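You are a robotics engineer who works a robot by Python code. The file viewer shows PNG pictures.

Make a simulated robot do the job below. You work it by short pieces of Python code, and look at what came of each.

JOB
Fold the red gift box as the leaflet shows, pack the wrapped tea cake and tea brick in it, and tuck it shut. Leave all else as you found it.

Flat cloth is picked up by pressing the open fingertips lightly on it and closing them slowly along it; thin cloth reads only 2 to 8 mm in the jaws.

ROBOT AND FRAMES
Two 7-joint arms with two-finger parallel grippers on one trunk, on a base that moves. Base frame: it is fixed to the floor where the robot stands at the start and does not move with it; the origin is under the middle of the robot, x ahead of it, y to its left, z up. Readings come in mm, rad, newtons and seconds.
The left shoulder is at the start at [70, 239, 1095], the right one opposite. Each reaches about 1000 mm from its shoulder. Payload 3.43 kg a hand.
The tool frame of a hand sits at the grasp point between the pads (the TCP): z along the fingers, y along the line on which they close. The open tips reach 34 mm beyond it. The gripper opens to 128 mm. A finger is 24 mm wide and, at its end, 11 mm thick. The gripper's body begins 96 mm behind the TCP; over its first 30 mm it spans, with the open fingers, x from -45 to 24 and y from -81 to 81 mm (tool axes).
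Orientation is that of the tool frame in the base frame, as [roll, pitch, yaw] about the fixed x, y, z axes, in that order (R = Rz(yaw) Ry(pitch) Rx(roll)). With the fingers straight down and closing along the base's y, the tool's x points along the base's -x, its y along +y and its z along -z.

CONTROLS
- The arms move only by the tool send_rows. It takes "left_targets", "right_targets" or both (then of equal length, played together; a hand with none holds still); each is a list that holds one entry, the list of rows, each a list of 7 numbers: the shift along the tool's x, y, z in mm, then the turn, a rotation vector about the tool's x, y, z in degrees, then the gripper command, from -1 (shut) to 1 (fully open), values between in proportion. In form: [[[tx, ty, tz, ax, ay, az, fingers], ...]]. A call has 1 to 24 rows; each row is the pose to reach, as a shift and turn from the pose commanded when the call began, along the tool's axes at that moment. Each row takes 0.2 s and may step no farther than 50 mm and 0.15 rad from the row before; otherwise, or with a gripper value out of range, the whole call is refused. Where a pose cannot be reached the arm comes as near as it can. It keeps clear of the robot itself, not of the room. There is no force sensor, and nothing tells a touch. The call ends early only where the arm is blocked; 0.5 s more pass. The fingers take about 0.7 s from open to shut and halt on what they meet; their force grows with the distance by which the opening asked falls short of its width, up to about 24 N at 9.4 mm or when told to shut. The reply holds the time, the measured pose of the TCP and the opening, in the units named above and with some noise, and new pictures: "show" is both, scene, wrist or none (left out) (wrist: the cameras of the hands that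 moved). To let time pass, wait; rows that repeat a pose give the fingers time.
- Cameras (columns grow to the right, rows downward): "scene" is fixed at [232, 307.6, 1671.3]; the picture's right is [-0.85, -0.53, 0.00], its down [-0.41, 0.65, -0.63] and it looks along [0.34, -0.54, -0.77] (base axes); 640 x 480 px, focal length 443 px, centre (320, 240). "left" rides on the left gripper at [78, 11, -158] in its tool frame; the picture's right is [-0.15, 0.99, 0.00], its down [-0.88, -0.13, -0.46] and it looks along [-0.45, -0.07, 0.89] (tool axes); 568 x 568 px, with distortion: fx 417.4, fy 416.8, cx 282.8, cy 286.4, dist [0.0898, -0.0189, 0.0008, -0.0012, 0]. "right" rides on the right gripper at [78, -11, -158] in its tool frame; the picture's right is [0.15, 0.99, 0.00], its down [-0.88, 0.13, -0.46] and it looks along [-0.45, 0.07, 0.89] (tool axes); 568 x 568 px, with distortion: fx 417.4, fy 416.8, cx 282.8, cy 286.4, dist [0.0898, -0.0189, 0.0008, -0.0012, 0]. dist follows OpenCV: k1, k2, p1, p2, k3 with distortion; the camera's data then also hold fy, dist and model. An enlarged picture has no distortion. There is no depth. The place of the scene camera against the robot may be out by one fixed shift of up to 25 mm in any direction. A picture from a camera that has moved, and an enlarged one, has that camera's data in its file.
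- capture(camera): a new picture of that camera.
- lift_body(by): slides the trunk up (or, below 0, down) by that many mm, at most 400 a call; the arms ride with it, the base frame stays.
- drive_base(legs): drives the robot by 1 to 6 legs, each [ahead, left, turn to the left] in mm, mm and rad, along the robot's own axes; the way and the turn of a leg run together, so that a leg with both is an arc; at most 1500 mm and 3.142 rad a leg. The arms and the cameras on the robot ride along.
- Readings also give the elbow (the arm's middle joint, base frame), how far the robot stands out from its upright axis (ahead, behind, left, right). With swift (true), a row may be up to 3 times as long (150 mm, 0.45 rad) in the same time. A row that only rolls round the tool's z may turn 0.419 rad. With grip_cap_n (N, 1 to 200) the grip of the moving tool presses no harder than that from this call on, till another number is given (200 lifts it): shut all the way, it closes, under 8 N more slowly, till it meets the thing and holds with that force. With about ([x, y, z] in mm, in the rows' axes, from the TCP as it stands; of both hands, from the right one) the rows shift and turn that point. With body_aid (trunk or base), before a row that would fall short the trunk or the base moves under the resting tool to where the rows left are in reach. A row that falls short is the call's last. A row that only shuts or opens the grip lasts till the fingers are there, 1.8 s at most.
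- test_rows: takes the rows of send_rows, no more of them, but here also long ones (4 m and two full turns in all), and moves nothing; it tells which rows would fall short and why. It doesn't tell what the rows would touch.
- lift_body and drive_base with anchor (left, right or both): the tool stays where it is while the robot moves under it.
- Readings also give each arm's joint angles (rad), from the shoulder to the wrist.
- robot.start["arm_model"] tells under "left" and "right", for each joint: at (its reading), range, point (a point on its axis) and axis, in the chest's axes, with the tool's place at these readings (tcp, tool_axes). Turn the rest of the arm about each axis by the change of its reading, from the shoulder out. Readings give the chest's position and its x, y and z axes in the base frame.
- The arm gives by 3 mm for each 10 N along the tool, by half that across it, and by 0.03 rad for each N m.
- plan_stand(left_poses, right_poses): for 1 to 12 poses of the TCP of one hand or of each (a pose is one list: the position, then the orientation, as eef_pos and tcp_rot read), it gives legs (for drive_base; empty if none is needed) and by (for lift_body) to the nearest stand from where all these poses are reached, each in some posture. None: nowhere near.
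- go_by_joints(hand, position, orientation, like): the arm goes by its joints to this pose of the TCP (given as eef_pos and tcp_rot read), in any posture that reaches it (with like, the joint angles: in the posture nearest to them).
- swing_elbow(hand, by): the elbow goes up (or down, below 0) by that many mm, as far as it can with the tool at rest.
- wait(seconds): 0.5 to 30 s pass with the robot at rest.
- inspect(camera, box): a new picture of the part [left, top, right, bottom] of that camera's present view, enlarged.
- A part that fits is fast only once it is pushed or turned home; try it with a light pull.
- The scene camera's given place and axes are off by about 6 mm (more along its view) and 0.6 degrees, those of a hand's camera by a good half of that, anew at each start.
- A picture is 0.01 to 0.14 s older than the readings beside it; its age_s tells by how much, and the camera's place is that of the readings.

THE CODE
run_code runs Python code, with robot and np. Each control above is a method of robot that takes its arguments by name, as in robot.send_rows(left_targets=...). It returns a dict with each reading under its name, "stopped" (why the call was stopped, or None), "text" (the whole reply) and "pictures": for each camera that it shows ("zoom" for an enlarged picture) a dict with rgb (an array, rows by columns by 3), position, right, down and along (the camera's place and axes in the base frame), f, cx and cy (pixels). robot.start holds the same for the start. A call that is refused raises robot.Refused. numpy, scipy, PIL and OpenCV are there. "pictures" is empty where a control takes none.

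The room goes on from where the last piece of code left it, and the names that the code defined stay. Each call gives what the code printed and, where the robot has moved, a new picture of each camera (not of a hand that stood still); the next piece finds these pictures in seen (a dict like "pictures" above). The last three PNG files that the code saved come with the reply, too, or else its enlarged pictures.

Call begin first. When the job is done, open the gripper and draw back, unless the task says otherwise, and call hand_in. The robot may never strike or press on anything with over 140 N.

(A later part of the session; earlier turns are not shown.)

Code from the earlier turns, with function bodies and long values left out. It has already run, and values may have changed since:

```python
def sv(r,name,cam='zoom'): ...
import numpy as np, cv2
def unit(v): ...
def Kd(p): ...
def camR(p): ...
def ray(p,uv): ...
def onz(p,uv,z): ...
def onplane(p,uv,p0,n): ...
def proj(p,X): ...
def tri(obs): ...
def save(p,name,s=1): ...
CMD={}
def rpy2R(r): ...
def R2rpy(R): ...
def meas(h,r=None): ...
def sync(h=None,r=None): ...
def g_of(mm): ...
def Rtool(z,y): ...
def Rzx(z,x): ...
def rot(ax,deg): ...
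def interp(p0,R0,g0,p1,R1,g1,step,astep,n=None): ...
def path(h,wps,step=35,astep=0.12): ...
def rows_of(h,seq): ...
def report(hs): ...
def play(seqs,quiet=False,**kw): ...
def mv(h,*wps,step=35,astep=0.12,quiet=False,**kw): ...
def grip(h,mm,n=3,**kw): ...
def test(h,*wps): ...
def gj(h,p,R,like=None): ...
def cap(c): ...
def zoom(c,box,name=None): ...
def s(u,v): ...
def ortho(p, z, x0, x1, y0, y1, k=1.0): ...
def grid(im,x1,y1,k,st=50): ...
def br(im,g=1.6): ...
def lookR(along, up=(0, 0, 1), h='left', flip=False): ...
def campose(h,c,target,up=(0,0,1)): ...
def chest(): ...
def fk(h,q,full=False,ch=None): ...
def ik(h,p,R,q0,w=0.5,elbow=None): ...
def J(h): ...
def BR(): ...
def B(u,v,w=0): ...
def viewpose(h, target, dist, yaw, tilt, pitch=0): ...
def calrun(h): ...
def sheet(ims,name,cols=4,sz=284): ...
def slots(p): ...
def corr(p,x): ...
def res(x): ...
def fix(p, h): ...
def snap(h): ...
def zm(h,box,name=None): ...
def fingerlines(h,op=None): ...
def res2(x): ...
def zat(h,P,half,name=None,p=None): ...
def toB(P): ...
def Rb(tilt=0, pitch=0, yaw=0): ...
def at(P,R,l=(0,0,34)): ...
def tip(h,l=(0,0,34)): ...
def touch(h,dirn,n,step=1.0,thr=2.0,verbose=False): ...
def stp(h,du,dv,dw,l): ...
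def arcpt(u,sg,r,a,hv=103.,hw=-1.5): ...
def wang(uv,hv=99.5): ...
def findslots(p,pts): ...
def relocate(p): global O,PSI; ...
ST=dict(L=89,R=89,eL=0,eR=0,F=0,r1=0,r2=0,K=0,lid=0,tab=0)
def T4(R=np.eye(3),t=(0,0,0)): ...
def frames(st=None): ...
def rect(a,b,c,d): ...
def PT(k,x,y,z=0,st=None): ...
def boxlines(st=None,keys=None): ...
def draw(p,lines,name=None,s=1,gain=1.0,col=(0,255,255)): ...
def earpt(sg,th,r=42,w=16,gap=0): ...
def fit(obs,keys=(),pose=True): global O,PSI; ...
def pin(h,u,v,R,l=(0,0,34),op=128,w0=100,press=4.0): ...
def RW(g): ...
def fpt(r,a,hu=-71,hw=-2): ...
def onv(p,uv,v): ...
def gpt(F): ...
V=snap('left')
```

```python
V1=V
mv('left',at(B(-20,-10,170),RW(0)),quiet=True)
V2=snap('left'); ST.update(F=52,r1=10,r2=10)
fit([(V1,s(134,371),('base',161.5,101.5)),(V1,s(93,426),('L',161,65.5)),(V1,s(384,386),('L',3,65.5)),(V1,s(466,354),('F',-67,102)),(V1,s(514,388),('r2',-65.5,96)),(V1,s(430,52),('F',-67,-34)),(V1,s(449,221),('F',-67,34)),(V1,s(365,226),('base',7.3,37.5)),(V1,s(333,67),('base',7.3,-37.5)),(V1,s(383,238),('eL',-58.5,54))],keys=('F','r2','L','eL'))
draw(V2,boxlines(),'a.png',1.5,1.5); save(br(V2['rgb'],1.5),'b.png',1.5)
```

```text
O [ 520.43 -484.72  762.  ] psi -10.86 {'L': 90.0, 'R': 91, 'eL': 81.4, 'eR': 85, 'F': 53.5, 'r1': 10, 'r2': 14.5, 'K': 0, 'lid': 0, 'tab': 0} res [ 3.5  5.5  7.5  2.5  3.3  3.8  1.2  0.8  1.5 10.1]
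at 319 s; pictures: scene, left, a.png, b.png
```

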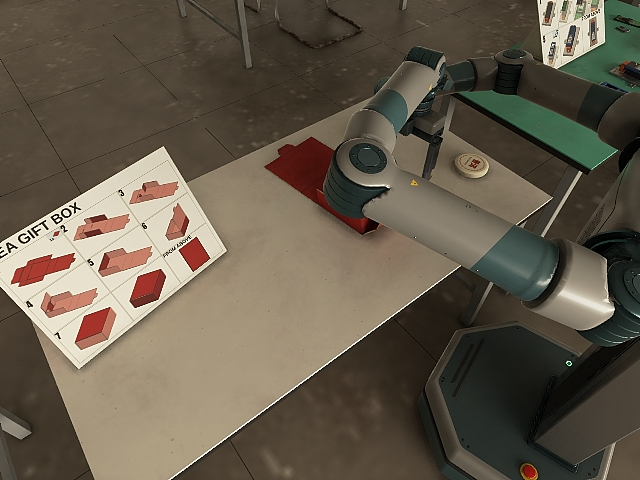

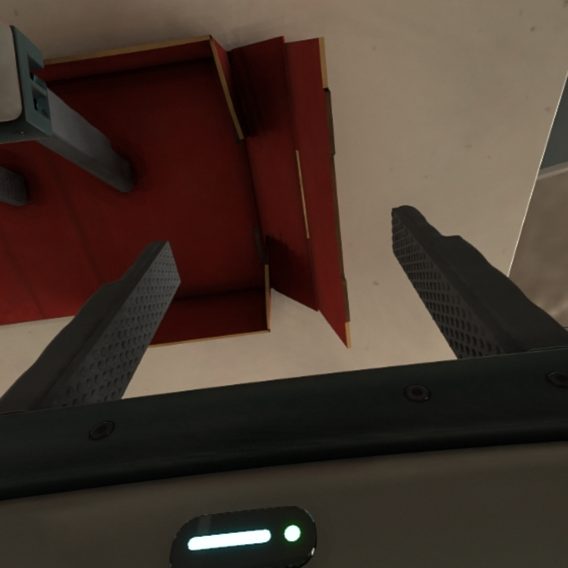

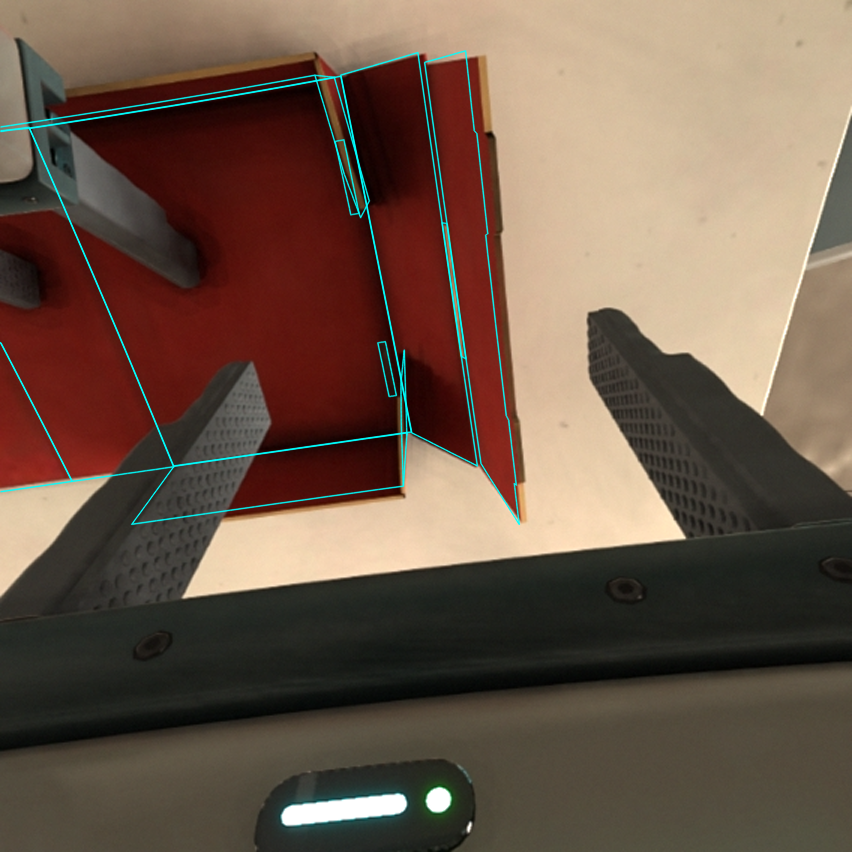

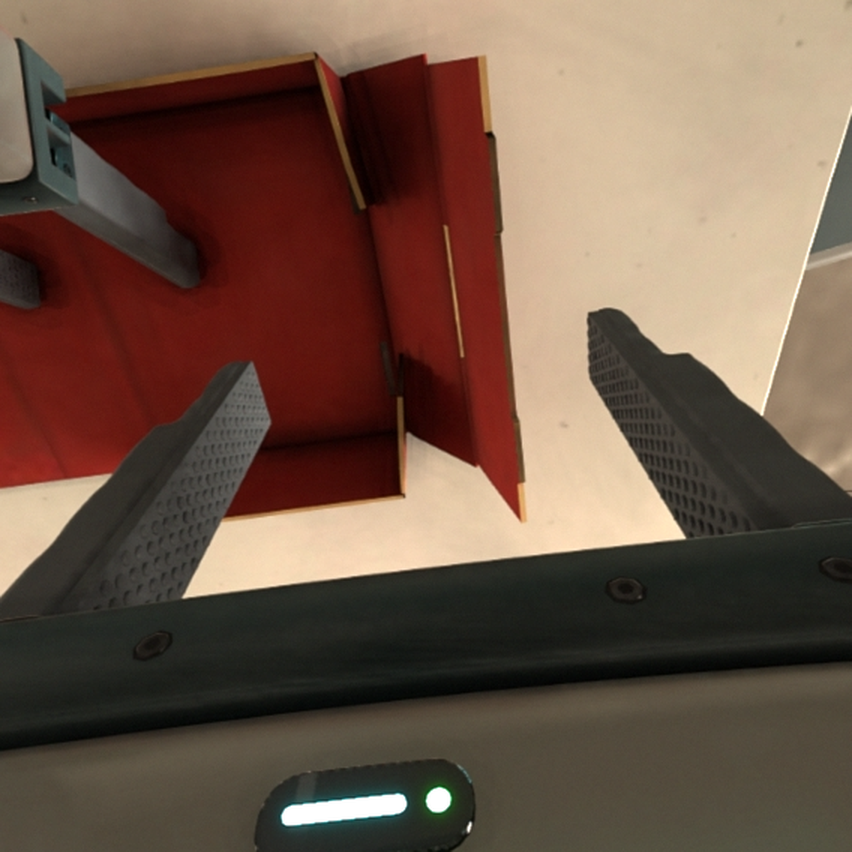

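```python
O=np.array([520.3,-485,762.]); PSI=-11.6
def fork(u,w,g,op,v=0): return at(B(u,v,w),RW(g),(0,op/2,34))+(op,)
wps=[fork(-135,170,15,60),fork(-125,110,30,60),fork(-112,56,40,60),fork(-60,54,43,60),fork(-6,52,45,60)]
print(test('left',*wps))
q=J('left')
for w in wps:
    q,e=ik('left',w[0],w[1],q); print(q,round(e,1),fk('left',q,True)[2][5].round())
```

```text
every row is in reach
[ 1.88  0.34 -1.54  2.22 -1.51  1.55  0.17] 0.0 [ 348. -450. 1201.]
[ 1.79  0.29 -1.65  2.42 -1.93  1.61  0.43] 0.0 [ 291. -438. 1121.]
[ 1.68  0.23 -1.83  2.49 -2.28  1.73  0.57] 0.0 [ 263. -432. 1044.]
[ 1.68  0.26 -1.86  2.39 -2.37  1.64  0.47] 0.0 [ 303. -440. 1034.]
[ 1.69  0.28 -1.88  2.26 -2.42  1.54  0.37] 0.0 [ 348. -450. 1026.]
at 319 s; pictures: scene
```

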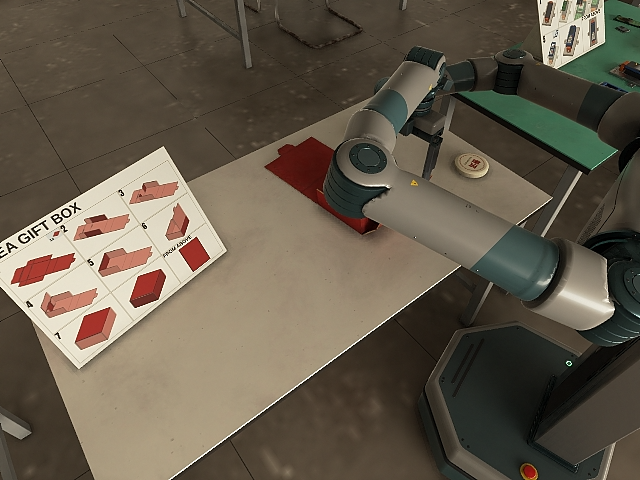

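```python
wps=[fork(-150,170,12,60),fork(-148,110,24,60),fork(-135,60,33,60)]
print(test('left',*wps))
mv('left',*wps)
mv('left',fork(-100,58,38,60),fork(-60,55,43,60),step=12)
V=snap('left'); save(br(V['rgb'],1.5),'a.png',1.5)
```

```text
every row is in reach
left at [ 395.2 -456.7  866. ] err [ 0.64  2.49 -0.85] rot err [-0.14  0.17  0.01] open 60.0
left at [ 459.2 -471.   862.8] err [-1.1   1.68  0.47] rot err [-0.19 -0.08 -0.04] open 59.9
at 323 s; pictures: scene, left, a.png
```

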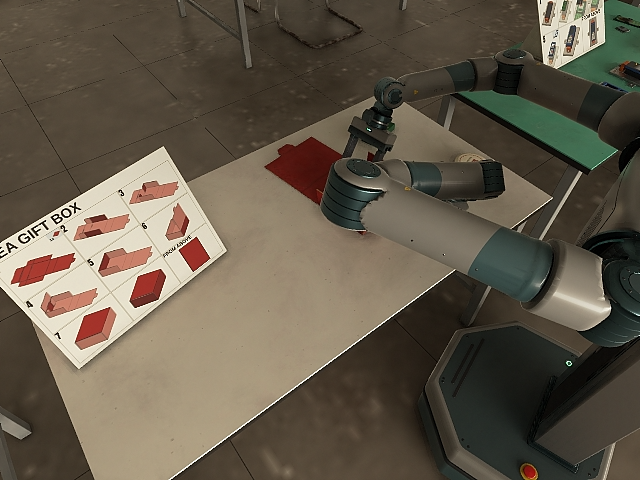

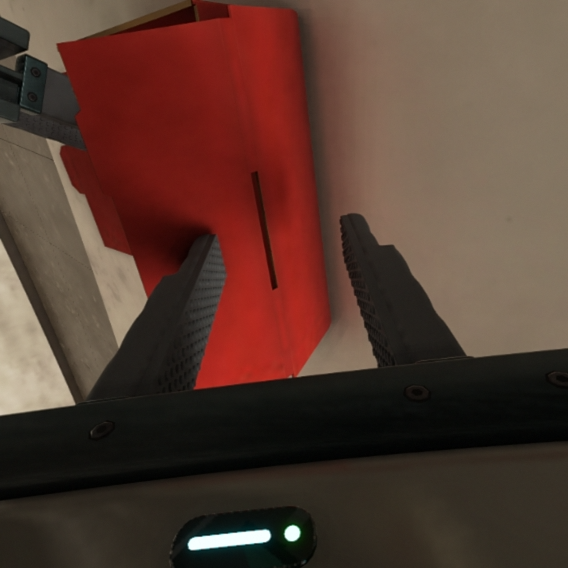

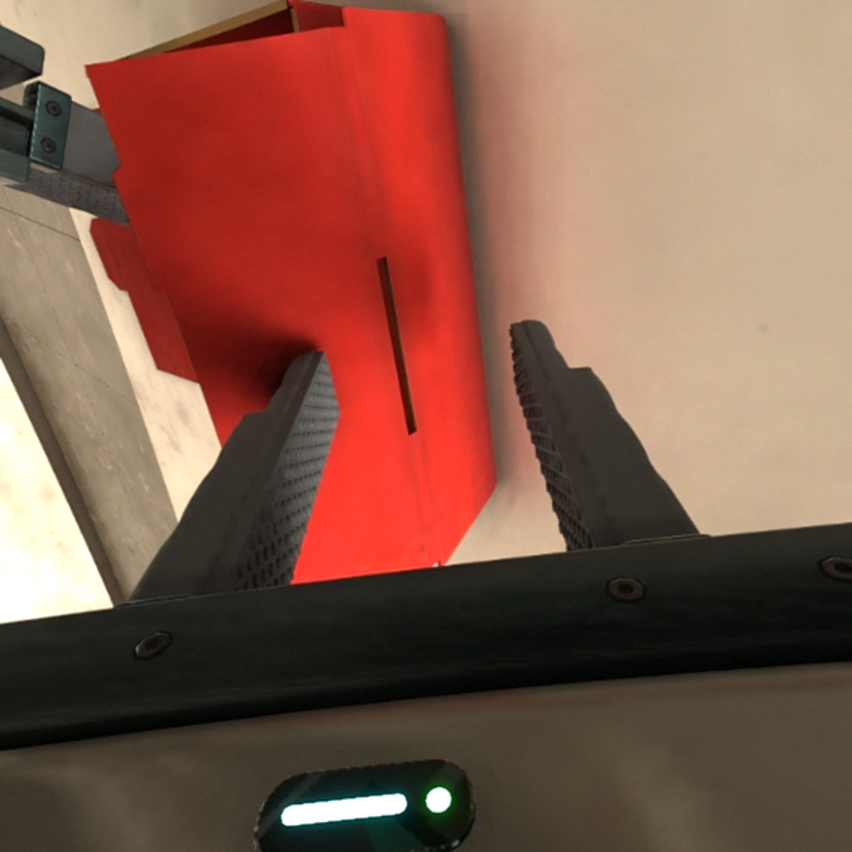

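```python
mv('left',fork(-30,54,45,60),fork(-6,52,45,60),step=8)
print(tip('left',(0,30,34)))
V=snap('left'); save(br(V['rgb'],1.3),'a.png',1.5); ST.update(F=88,r1=28,r2=28); draw(V,boxlines(),'b.png',1.5,1.3)
```

```text
left at [ 510.6 -482.6  860.4] err [-1.05  0.62  1.15] rot err [-0.02  0.17 -0.16] open 60.3
[-7.28  0.35 53.14]
at 325 s; pictures: scene, left, a.png, b.png
```

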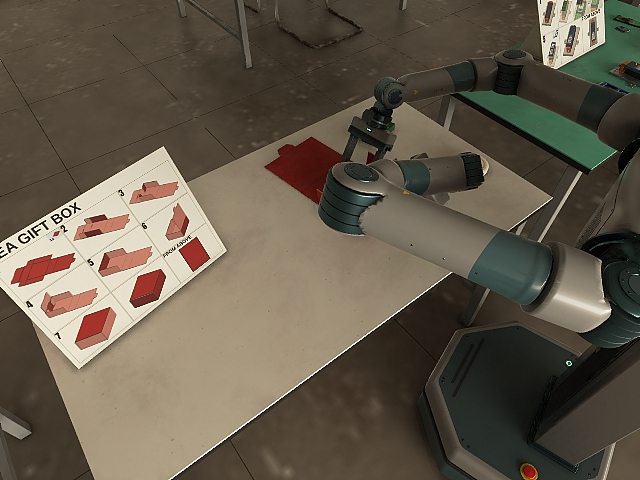

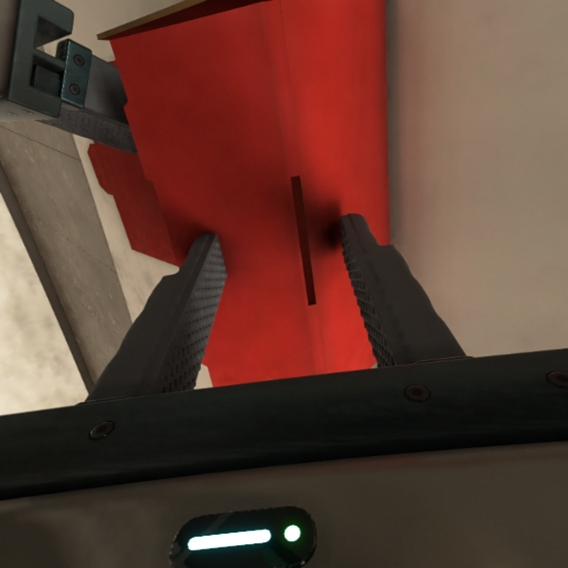

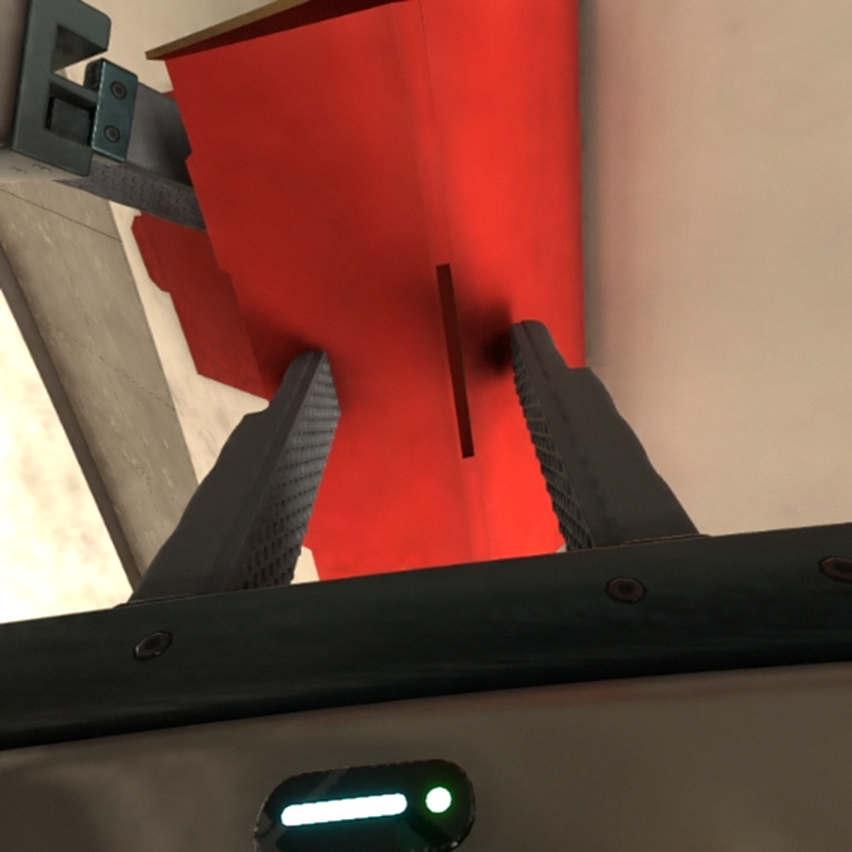

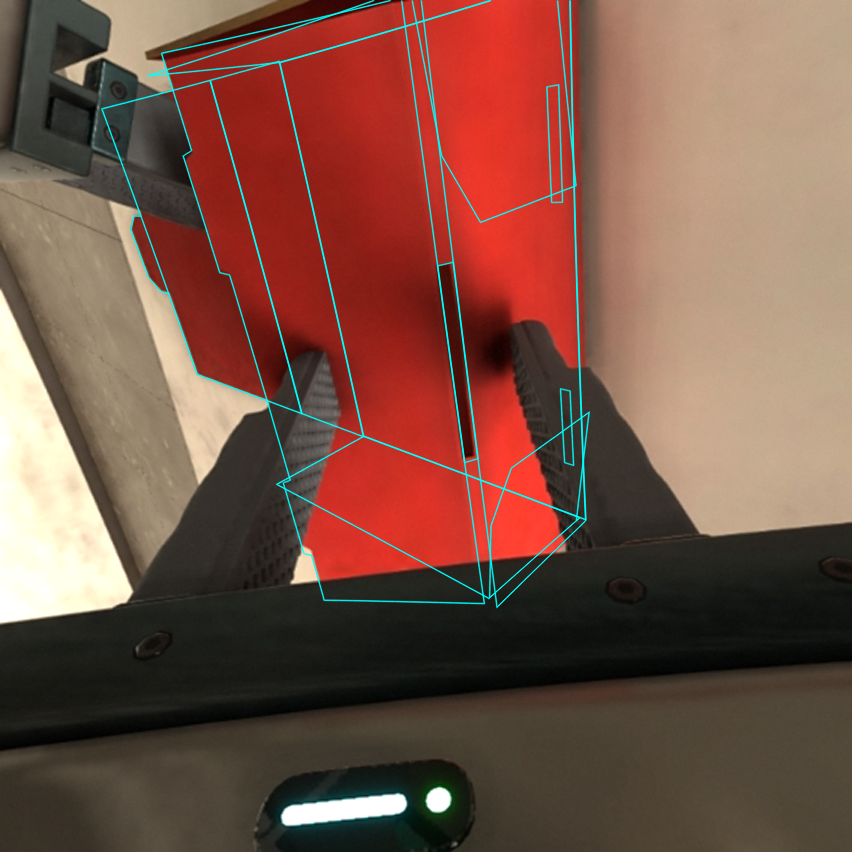

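```python
mv('left',fork(-4,50,30,60),step=6,astep=0.06)
mv('left',fork(-4,47,22,52),fork(-4,44,14,52),step=6,astep=0.06)
print(tip('left',(0,26,34)),tip('left',(0,-26,34)))
V=snap('left'); save(br(V['rgb'],1.3),'a.png',1.5); ST.update(F=90,r1=52,r2=52); draw(V,boxlines(),'b.png',1.5,1.3)
```

```text
left at [ 523.2 -485.1  857.9] err [-1.98  0.9   1.46] rot err [-0.11 -0.27 -0.04] open 60.3
left at [ 532.6 -486.7  848.4] err [-0.44  0.91  3.12] rot err [-0.74 -0.45 -0.15] open 51.8
[-4.21  0.42 46.95] [46.11  0.43 60.05]
at 328 s; pictures: scene, left, a.png, b.png
```

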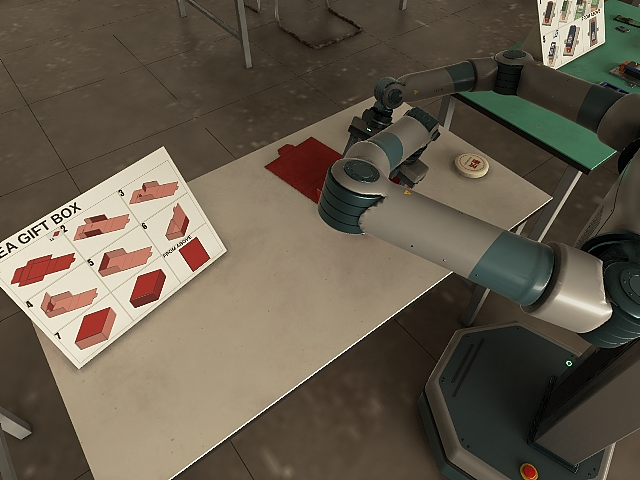

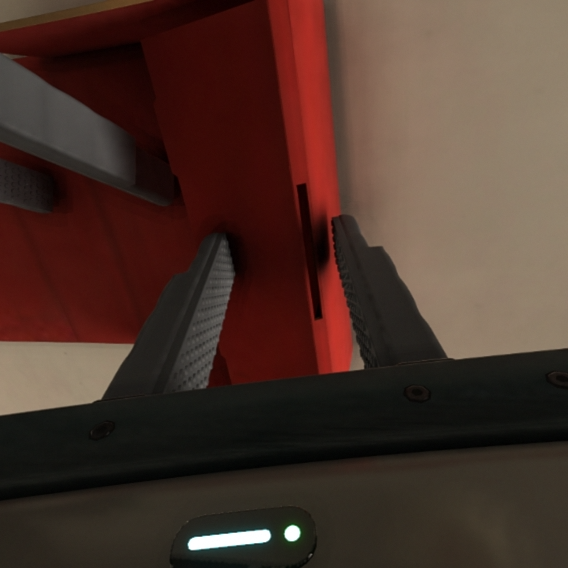

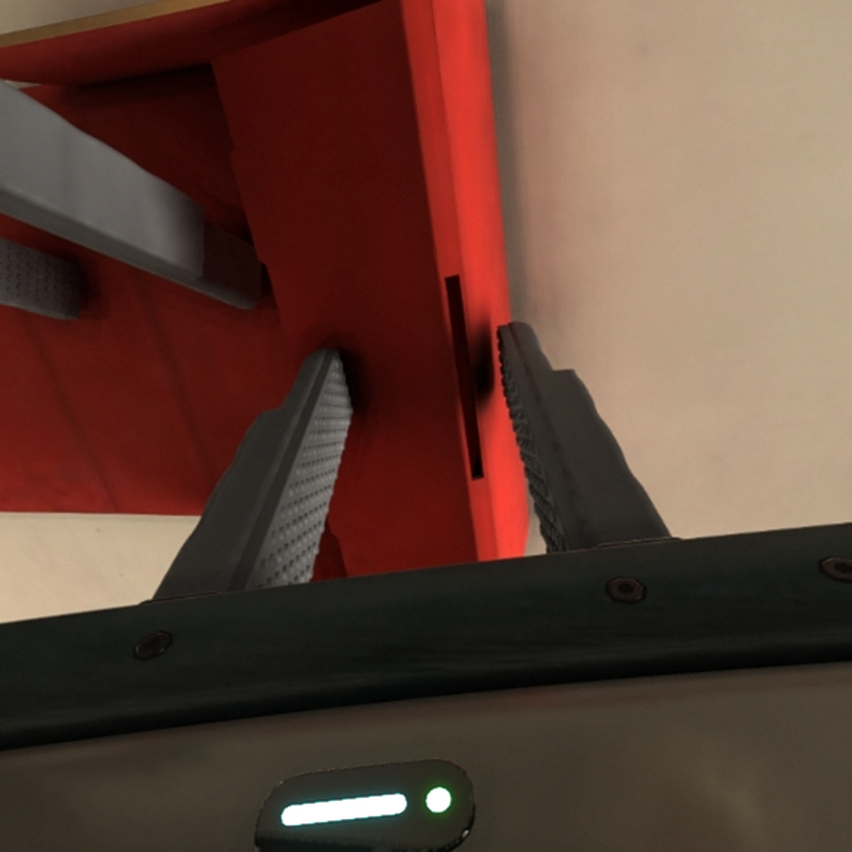

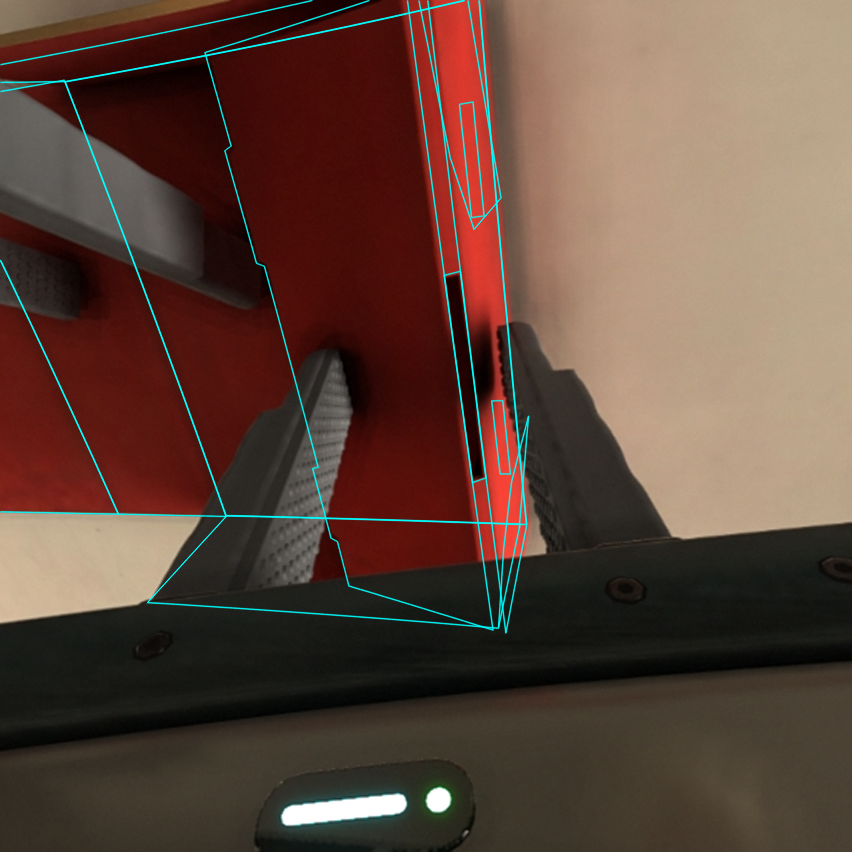

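```python
for a in ((-4.5,38,10,47),(-4.5,32,6,43),(-4.5,27,3,37)):
    mv('left',fork(*a),step=4,astep=0.04)
V=snap('left'); save(br(V['rgb'],1.5),'a.png',1.5); ST.update(F=90,r1=72,r2=72); draw(V,boxlines(),'b.png',1.5,1.5)
```

```text
left at [ 532.3 -488.6  839.2] err [-0.48 -1.04  1.64] rot err [-0.31 -0.35 -0.04] open 47.1
left at [ 533.6 -486.3  831. ] err [0.24 1.38 0.94] rot err [-0.21 -0.18  0.01] open 43.6
left at [ 533.2 -488.3  826.5] err [ 0.95 -0.85  2.58] rot err [-0.24 -0.61  0.02] open 37.7
at 331 s; pictures: scene, left, a.png, b.png
```

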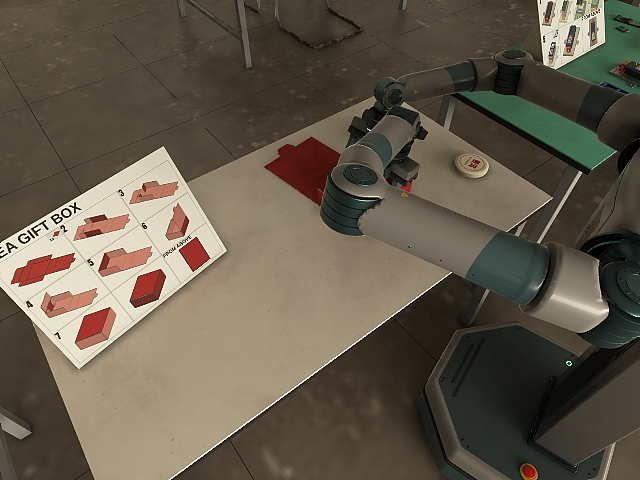

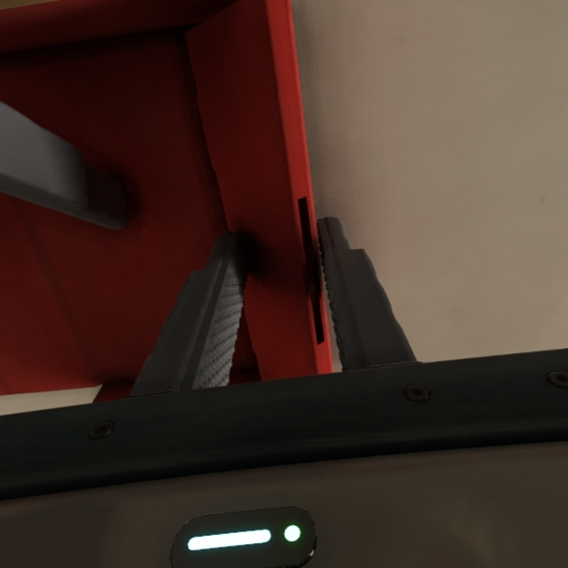

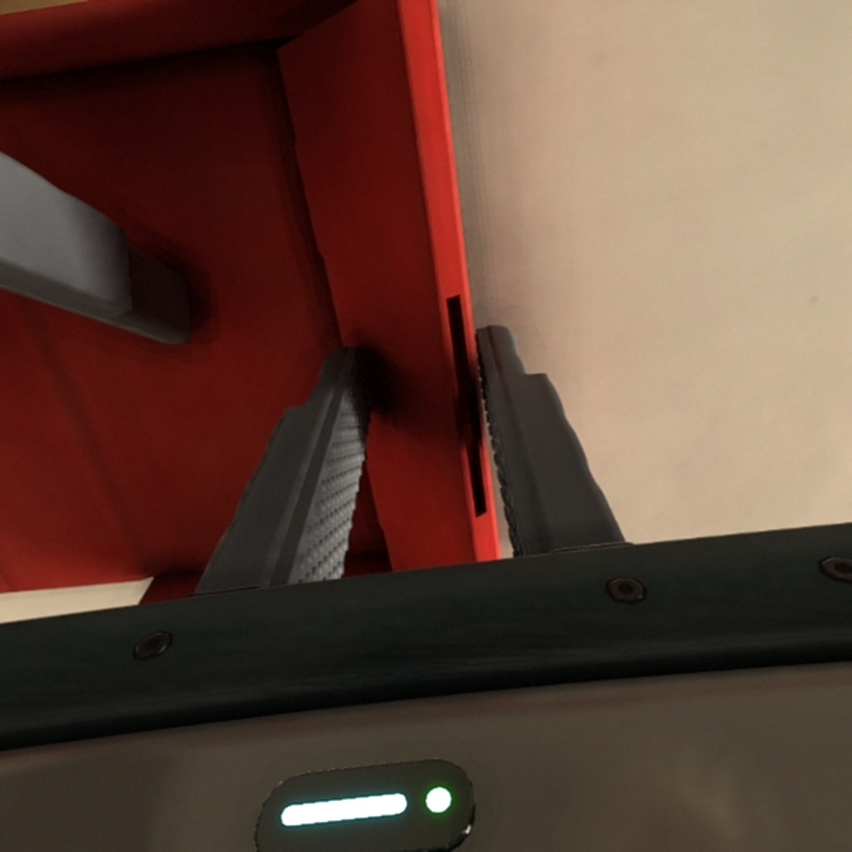

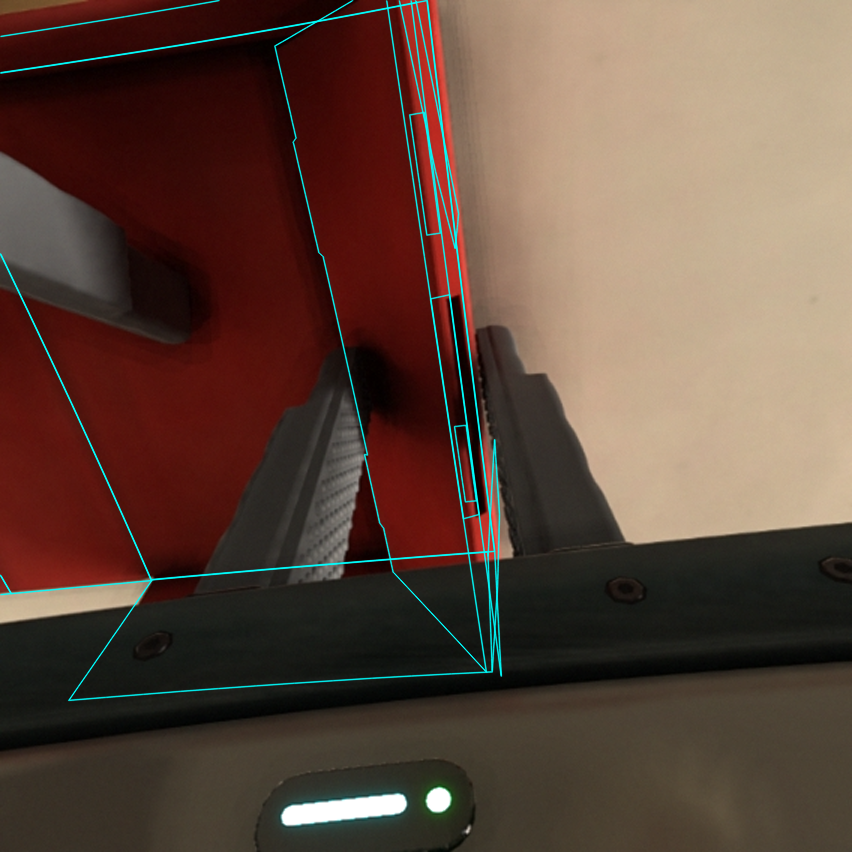

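```python
for a in ((-4,23,1,31),(-3.5,20,0,25),(-3.5,18,0,19)):
    mv('left',fork(*a),step=4,astep=0.04)
V=snap('left'); save(br(V['rgb'],1.6),'a.png',1.5)
```

```text
left at [ 532.2 -487.3  821.7] err [ 1.22 -0.11  2.43] rot err [-0.39 -0.46 -0.04] open 31.4
left at [ 530.  -487.2  819.9] err [ 0.88 -0.39  3.9 ] rot err [-0.51 -0.51  0.07] open 26.3
left at [ 527.3 -485.9  815.6] err [1.12 0.31 1.6 ] rot err [-0.34 -0.49 -0.1 ] open 20.6
at 333 s; pictures: scene, left, a.png
```

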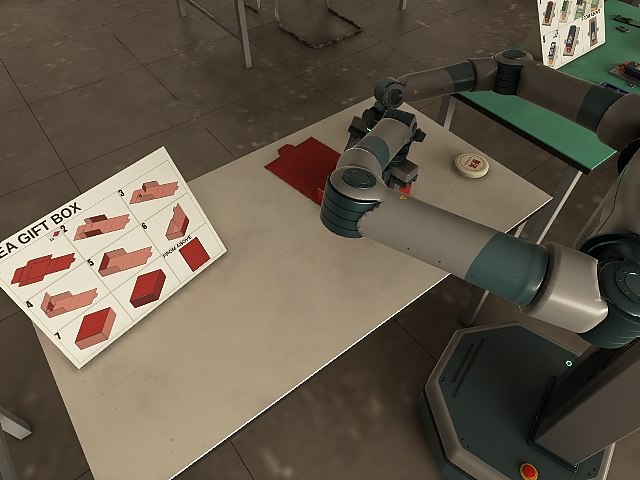

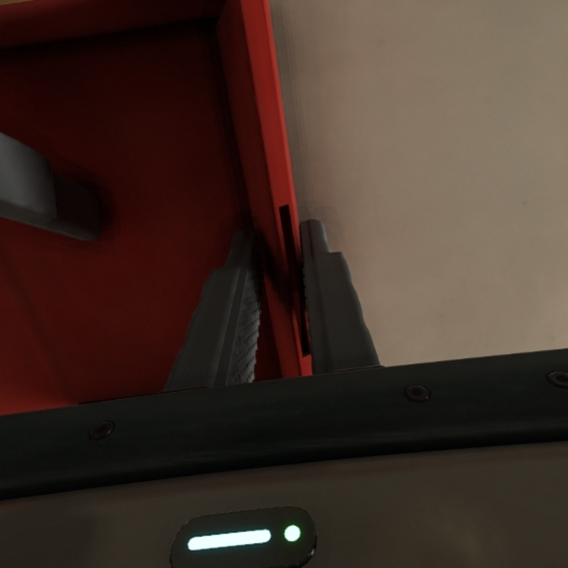

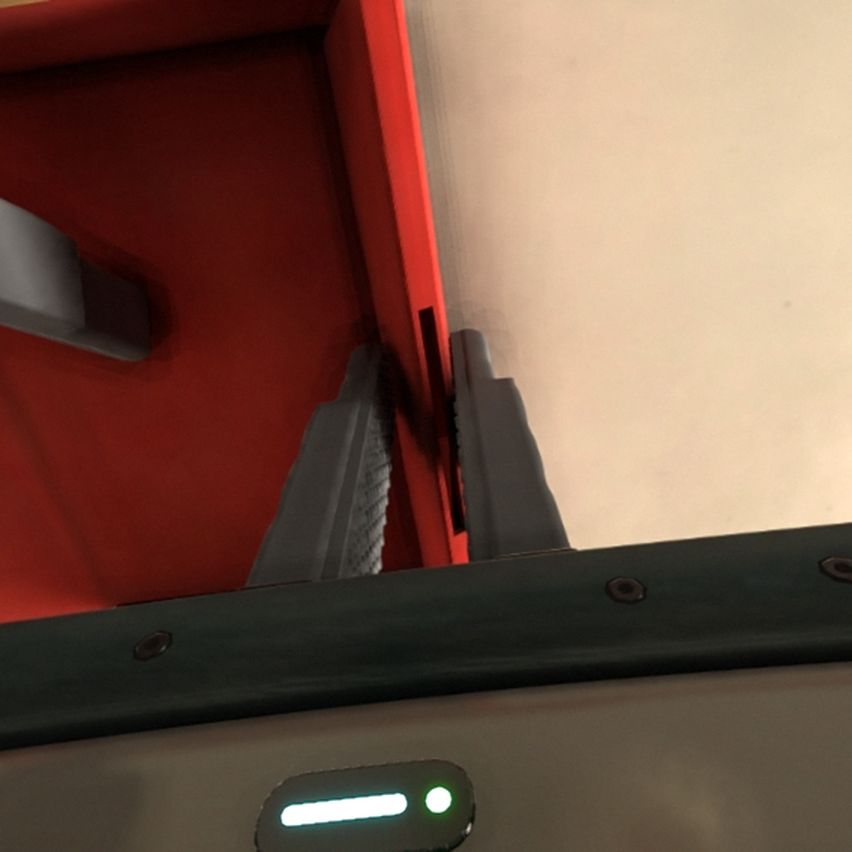

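```python
for u0,op in ((4,14),(3,9),(2.5,4)):
    p,R=at(B(u0,0,18),RW(0)); play({'left':[(p,R,g_of(op))]*3})
V=snap('left'); save(br(V['rgb'],1.8),'a.png',1.5)
z=zat('left',B(8,-55,0),60,p=V); save(br(z['rgb'],2.2),'b.png')
```

```text
left at [ 525.9 -485.2  815.1] err [1.68 0.6  1.1 ] rot err [-0.21 -0.46 -0.1 ] open 16.1
left at [ 524.1 -483.6  814.4] err [0.86 2.   0.4 ] rot err [-0.16  0.07 -0.1 ] open 9.8
left at [ 523.8 -483.5  814.4] err [1.05 2.   0.4 ] rot err [-0.14  0.18 -0.1 ] open 8.4
at 337 s; pictures: scene, left, a.png, b.png
```

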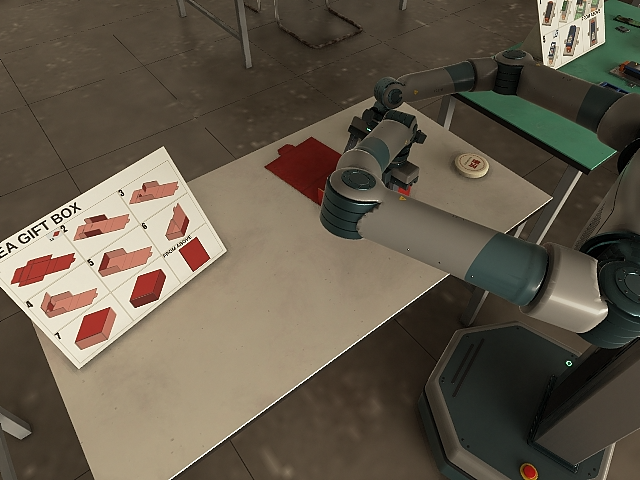

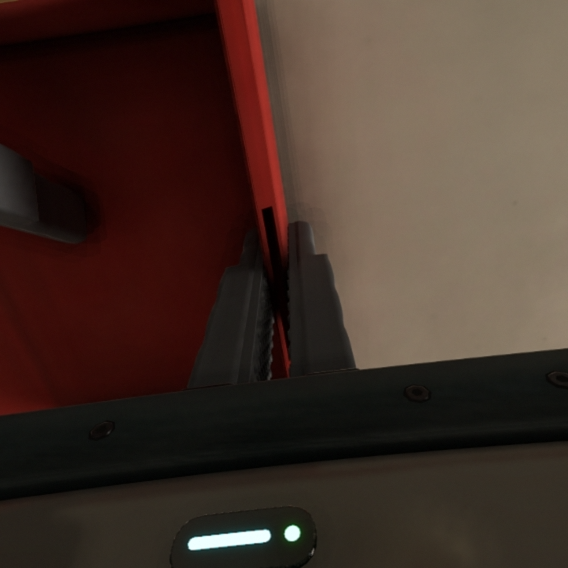

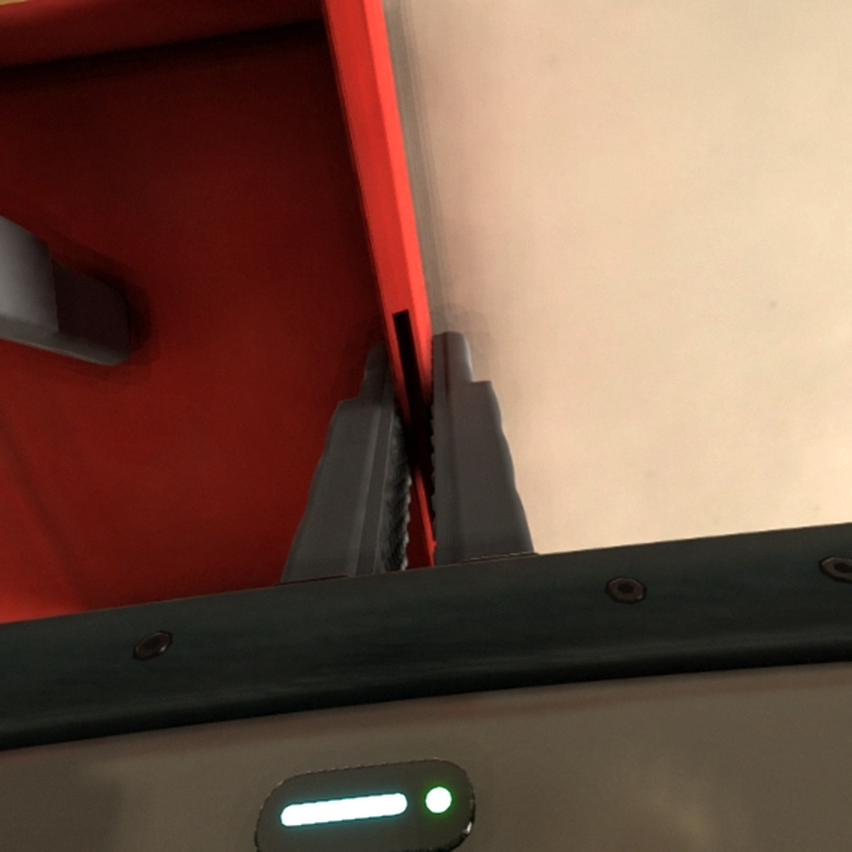

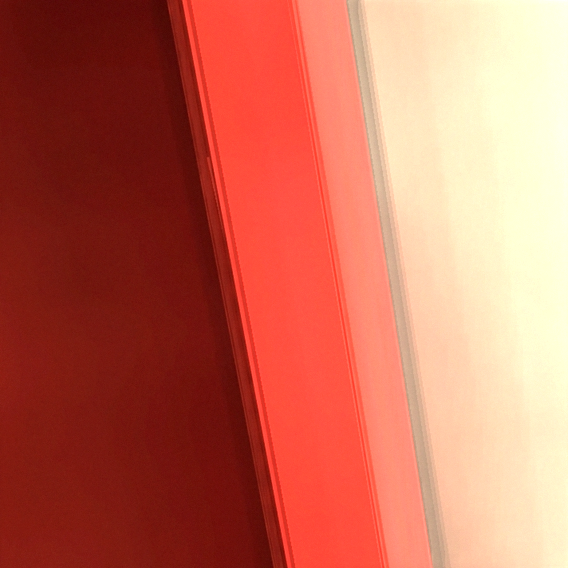

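```python
p,R=at(B(2.5,0,15),RW(0)); mv('left',(p,R),step=1.5)
p,R=at(B(2.5,0,17.5),RW(0)); mv('left',(p,R),step=1.5)
for op in (12,18,30): grip('left',op,n=2)
V=snap('left'); save(br(V['rgb'],1.8),'a.png',1.5)
```

```text
left at [ 523.8 -483.5  814.4] err [1.05 2.   3.4 ] rot err [-0.16  0.07 -0.1 ] open 8.4
left at [ 523.7 -483.6  814.4] err [0.95 1.9  0.9 ] rot err [-0.16  0.07 -0.1 ] open 8.4
left at [ 523.3 -484.1  813.2] err [ 0.55  1.4  -0.3 ] rot err [-0.06 -0.02  0.01] open 12.1
left at [ 520.5 -484.7  812.9] err [-2.25  0.8  -0.6 ] rot err [-0.05  0.04 -0.1 ] open 18.6
left at [ 522.  -485.2  813.9] err [-0.75  0.3   0.4 ] rot err [ 0.06  0.02 -0.1 ] open 29.7
at 340 s; pictures: scene, left, a.png
```

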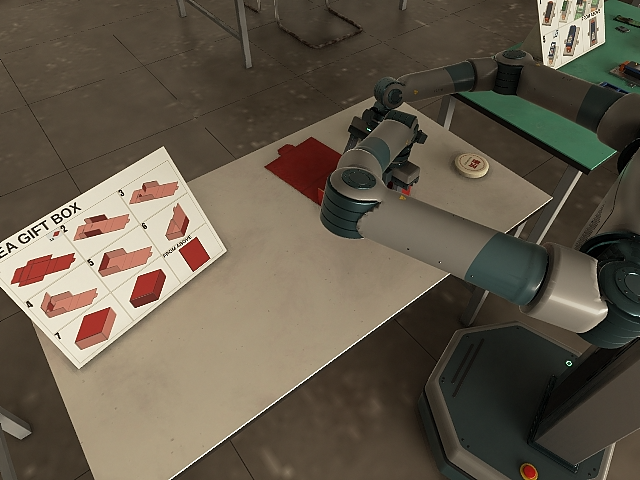

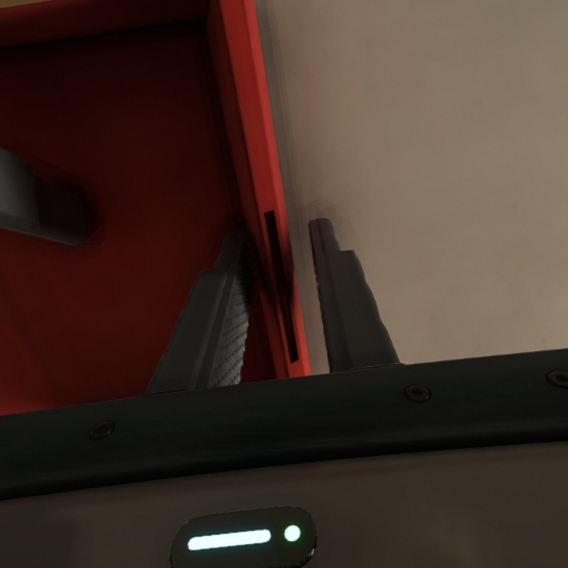

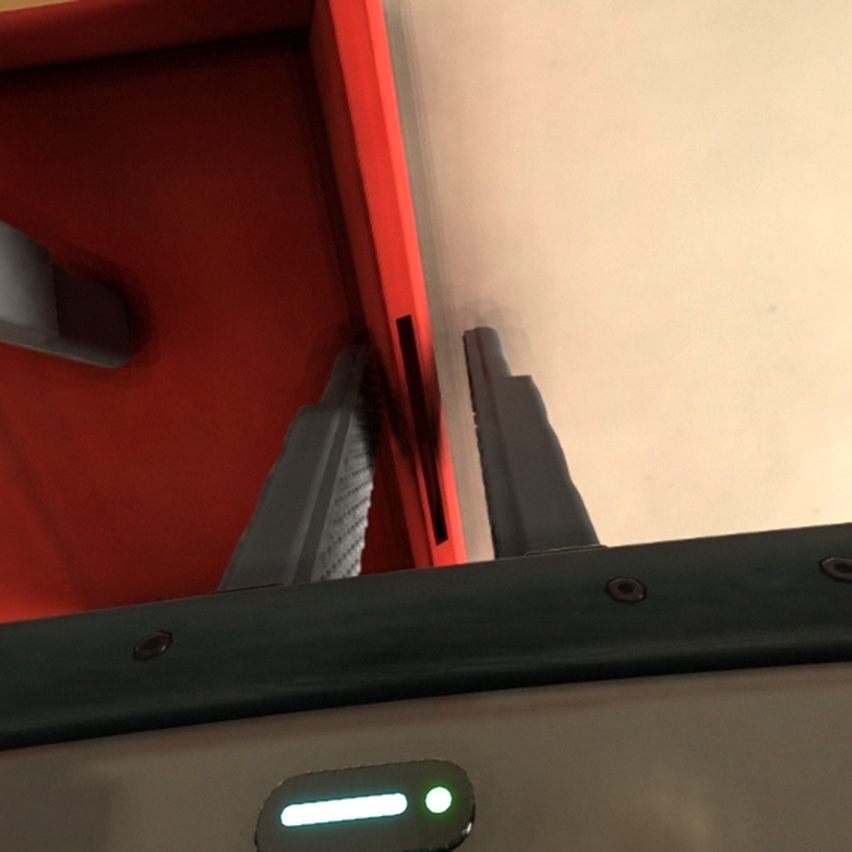

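```python
print(toB(onz(V,s(310,30),762)),toB(onz(V,s(365,325),762)),toB(onz(V,s(425,565),762)),toB(onz(V,s(404,316),762+69)),tip('left',(0,-15,34)))
z=zm('left',[160,0,300,140]); save(br(z['rgb'],2.6),'b.png',1.5)
```

```text
[ 16.89 -97.81   0.  ] [ 18.71 -12.66   0.  ] [14.01 95.24  0.  ] [ -1.26 -34.32  69.  ] [16.69  0.15 17.89]
at 340 s; pictures: b.png
```

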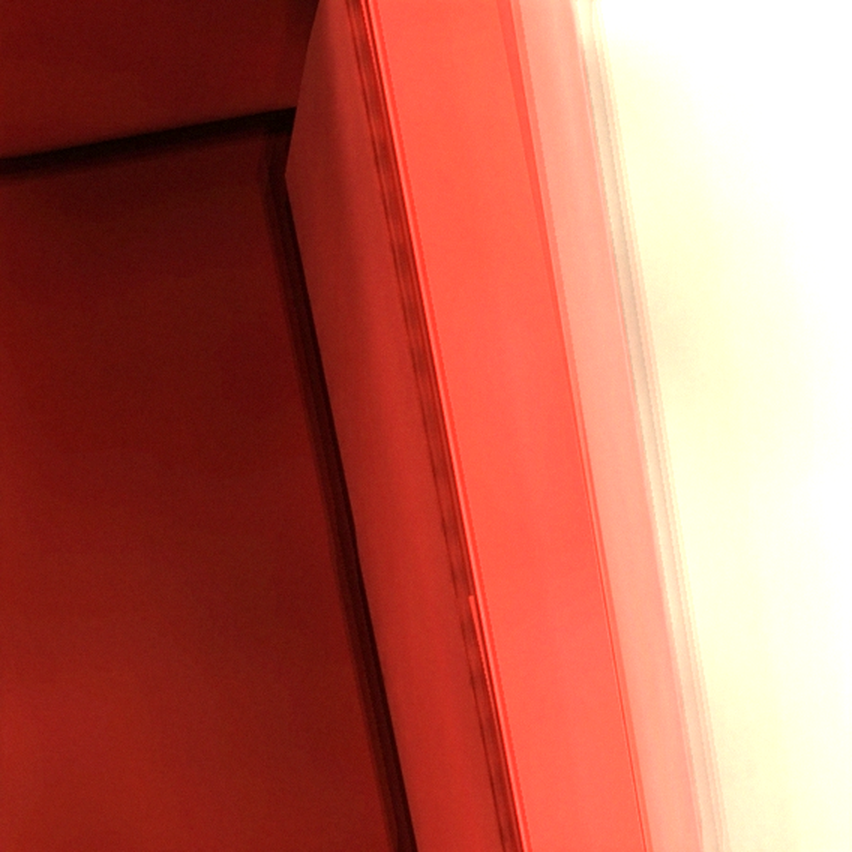

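```python
for op in (20,12,6): grip('left',op,n=2)
mv('right',(CMD['right'][0]+[0,0,100],),quiet=True)
Rv=Rb(15,-18,-170)
wps=[(B(150,-70,140),Rb(15,-8,-130),128),(B(125,-75,110),Rv,128)]
print(test('right',*wps))
```

```text
left at [ 521.6 -485.3  813.6] err [-1.15  0.2   0.1 ] rot err [ 0.04 -0.1  -0.1 ] open 20.0
left at [ 522.2 -485.2  813.7] err [-0.55  0.3   0.2 ] rot err [-0.26  0.15 -0.16] open 12.9
left at [ 522.3 -485.2  813.6] err [-0.45  0.3   0.1 ] rot err [-0.26  0.15 -0.16] open 8.8
every row is in reach
at 344 s; pictures: scene, right, left
```

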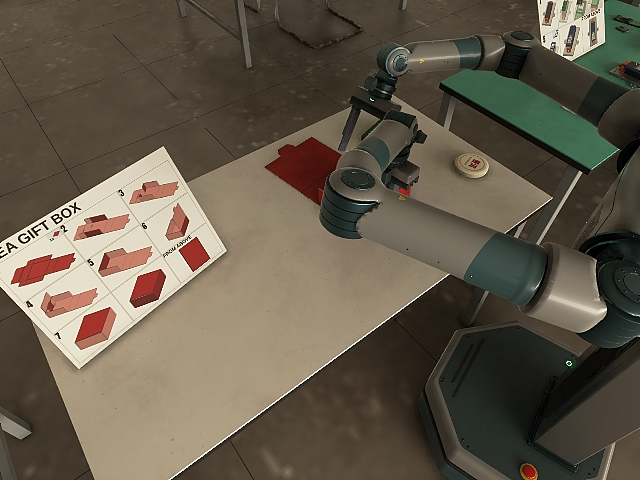

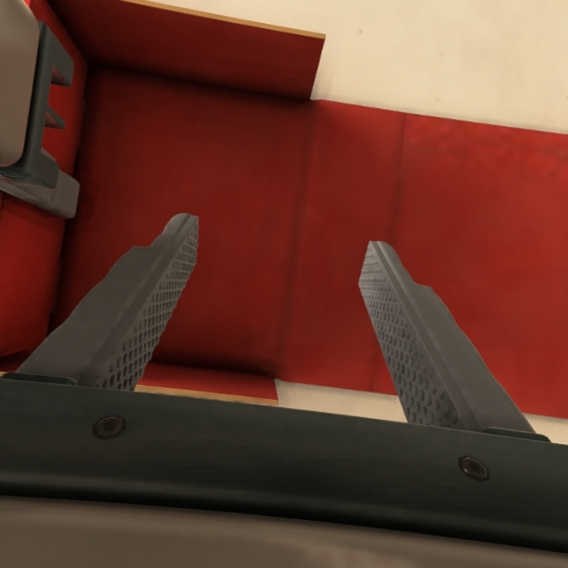

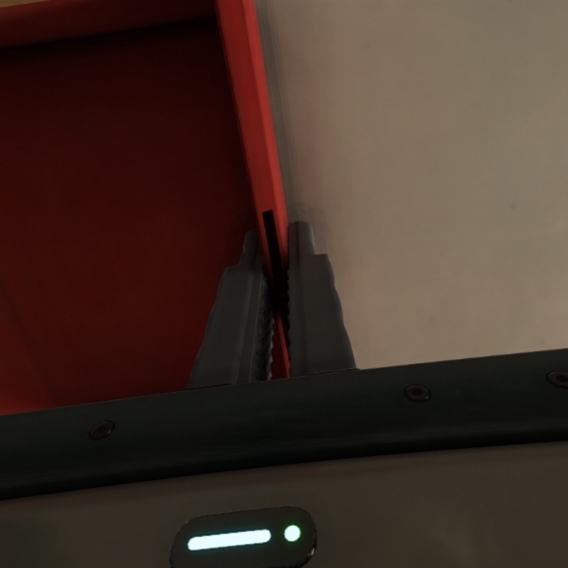

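```python
mv('right',*wps)
V=snap('right'); save(br(V['rgb'],1.6),'a.png',1.5)
z1=zat('right',B(8,-58,3),55,p=V); z2=zat('right',B(8,58,3),55,p=V)
save(np.hstack([br(z['rgb'],2.6) for z in (z1,z2)]),'b.png',1.3)
```

```text
right at [ 626.9 -584.2  870.8] err [-0.77 -0.6  -1.2 ] rot err [-0.09 -0.04 -0.14] open 127.6
at 348 s; pictures: scene, right, a.png, b.png
```

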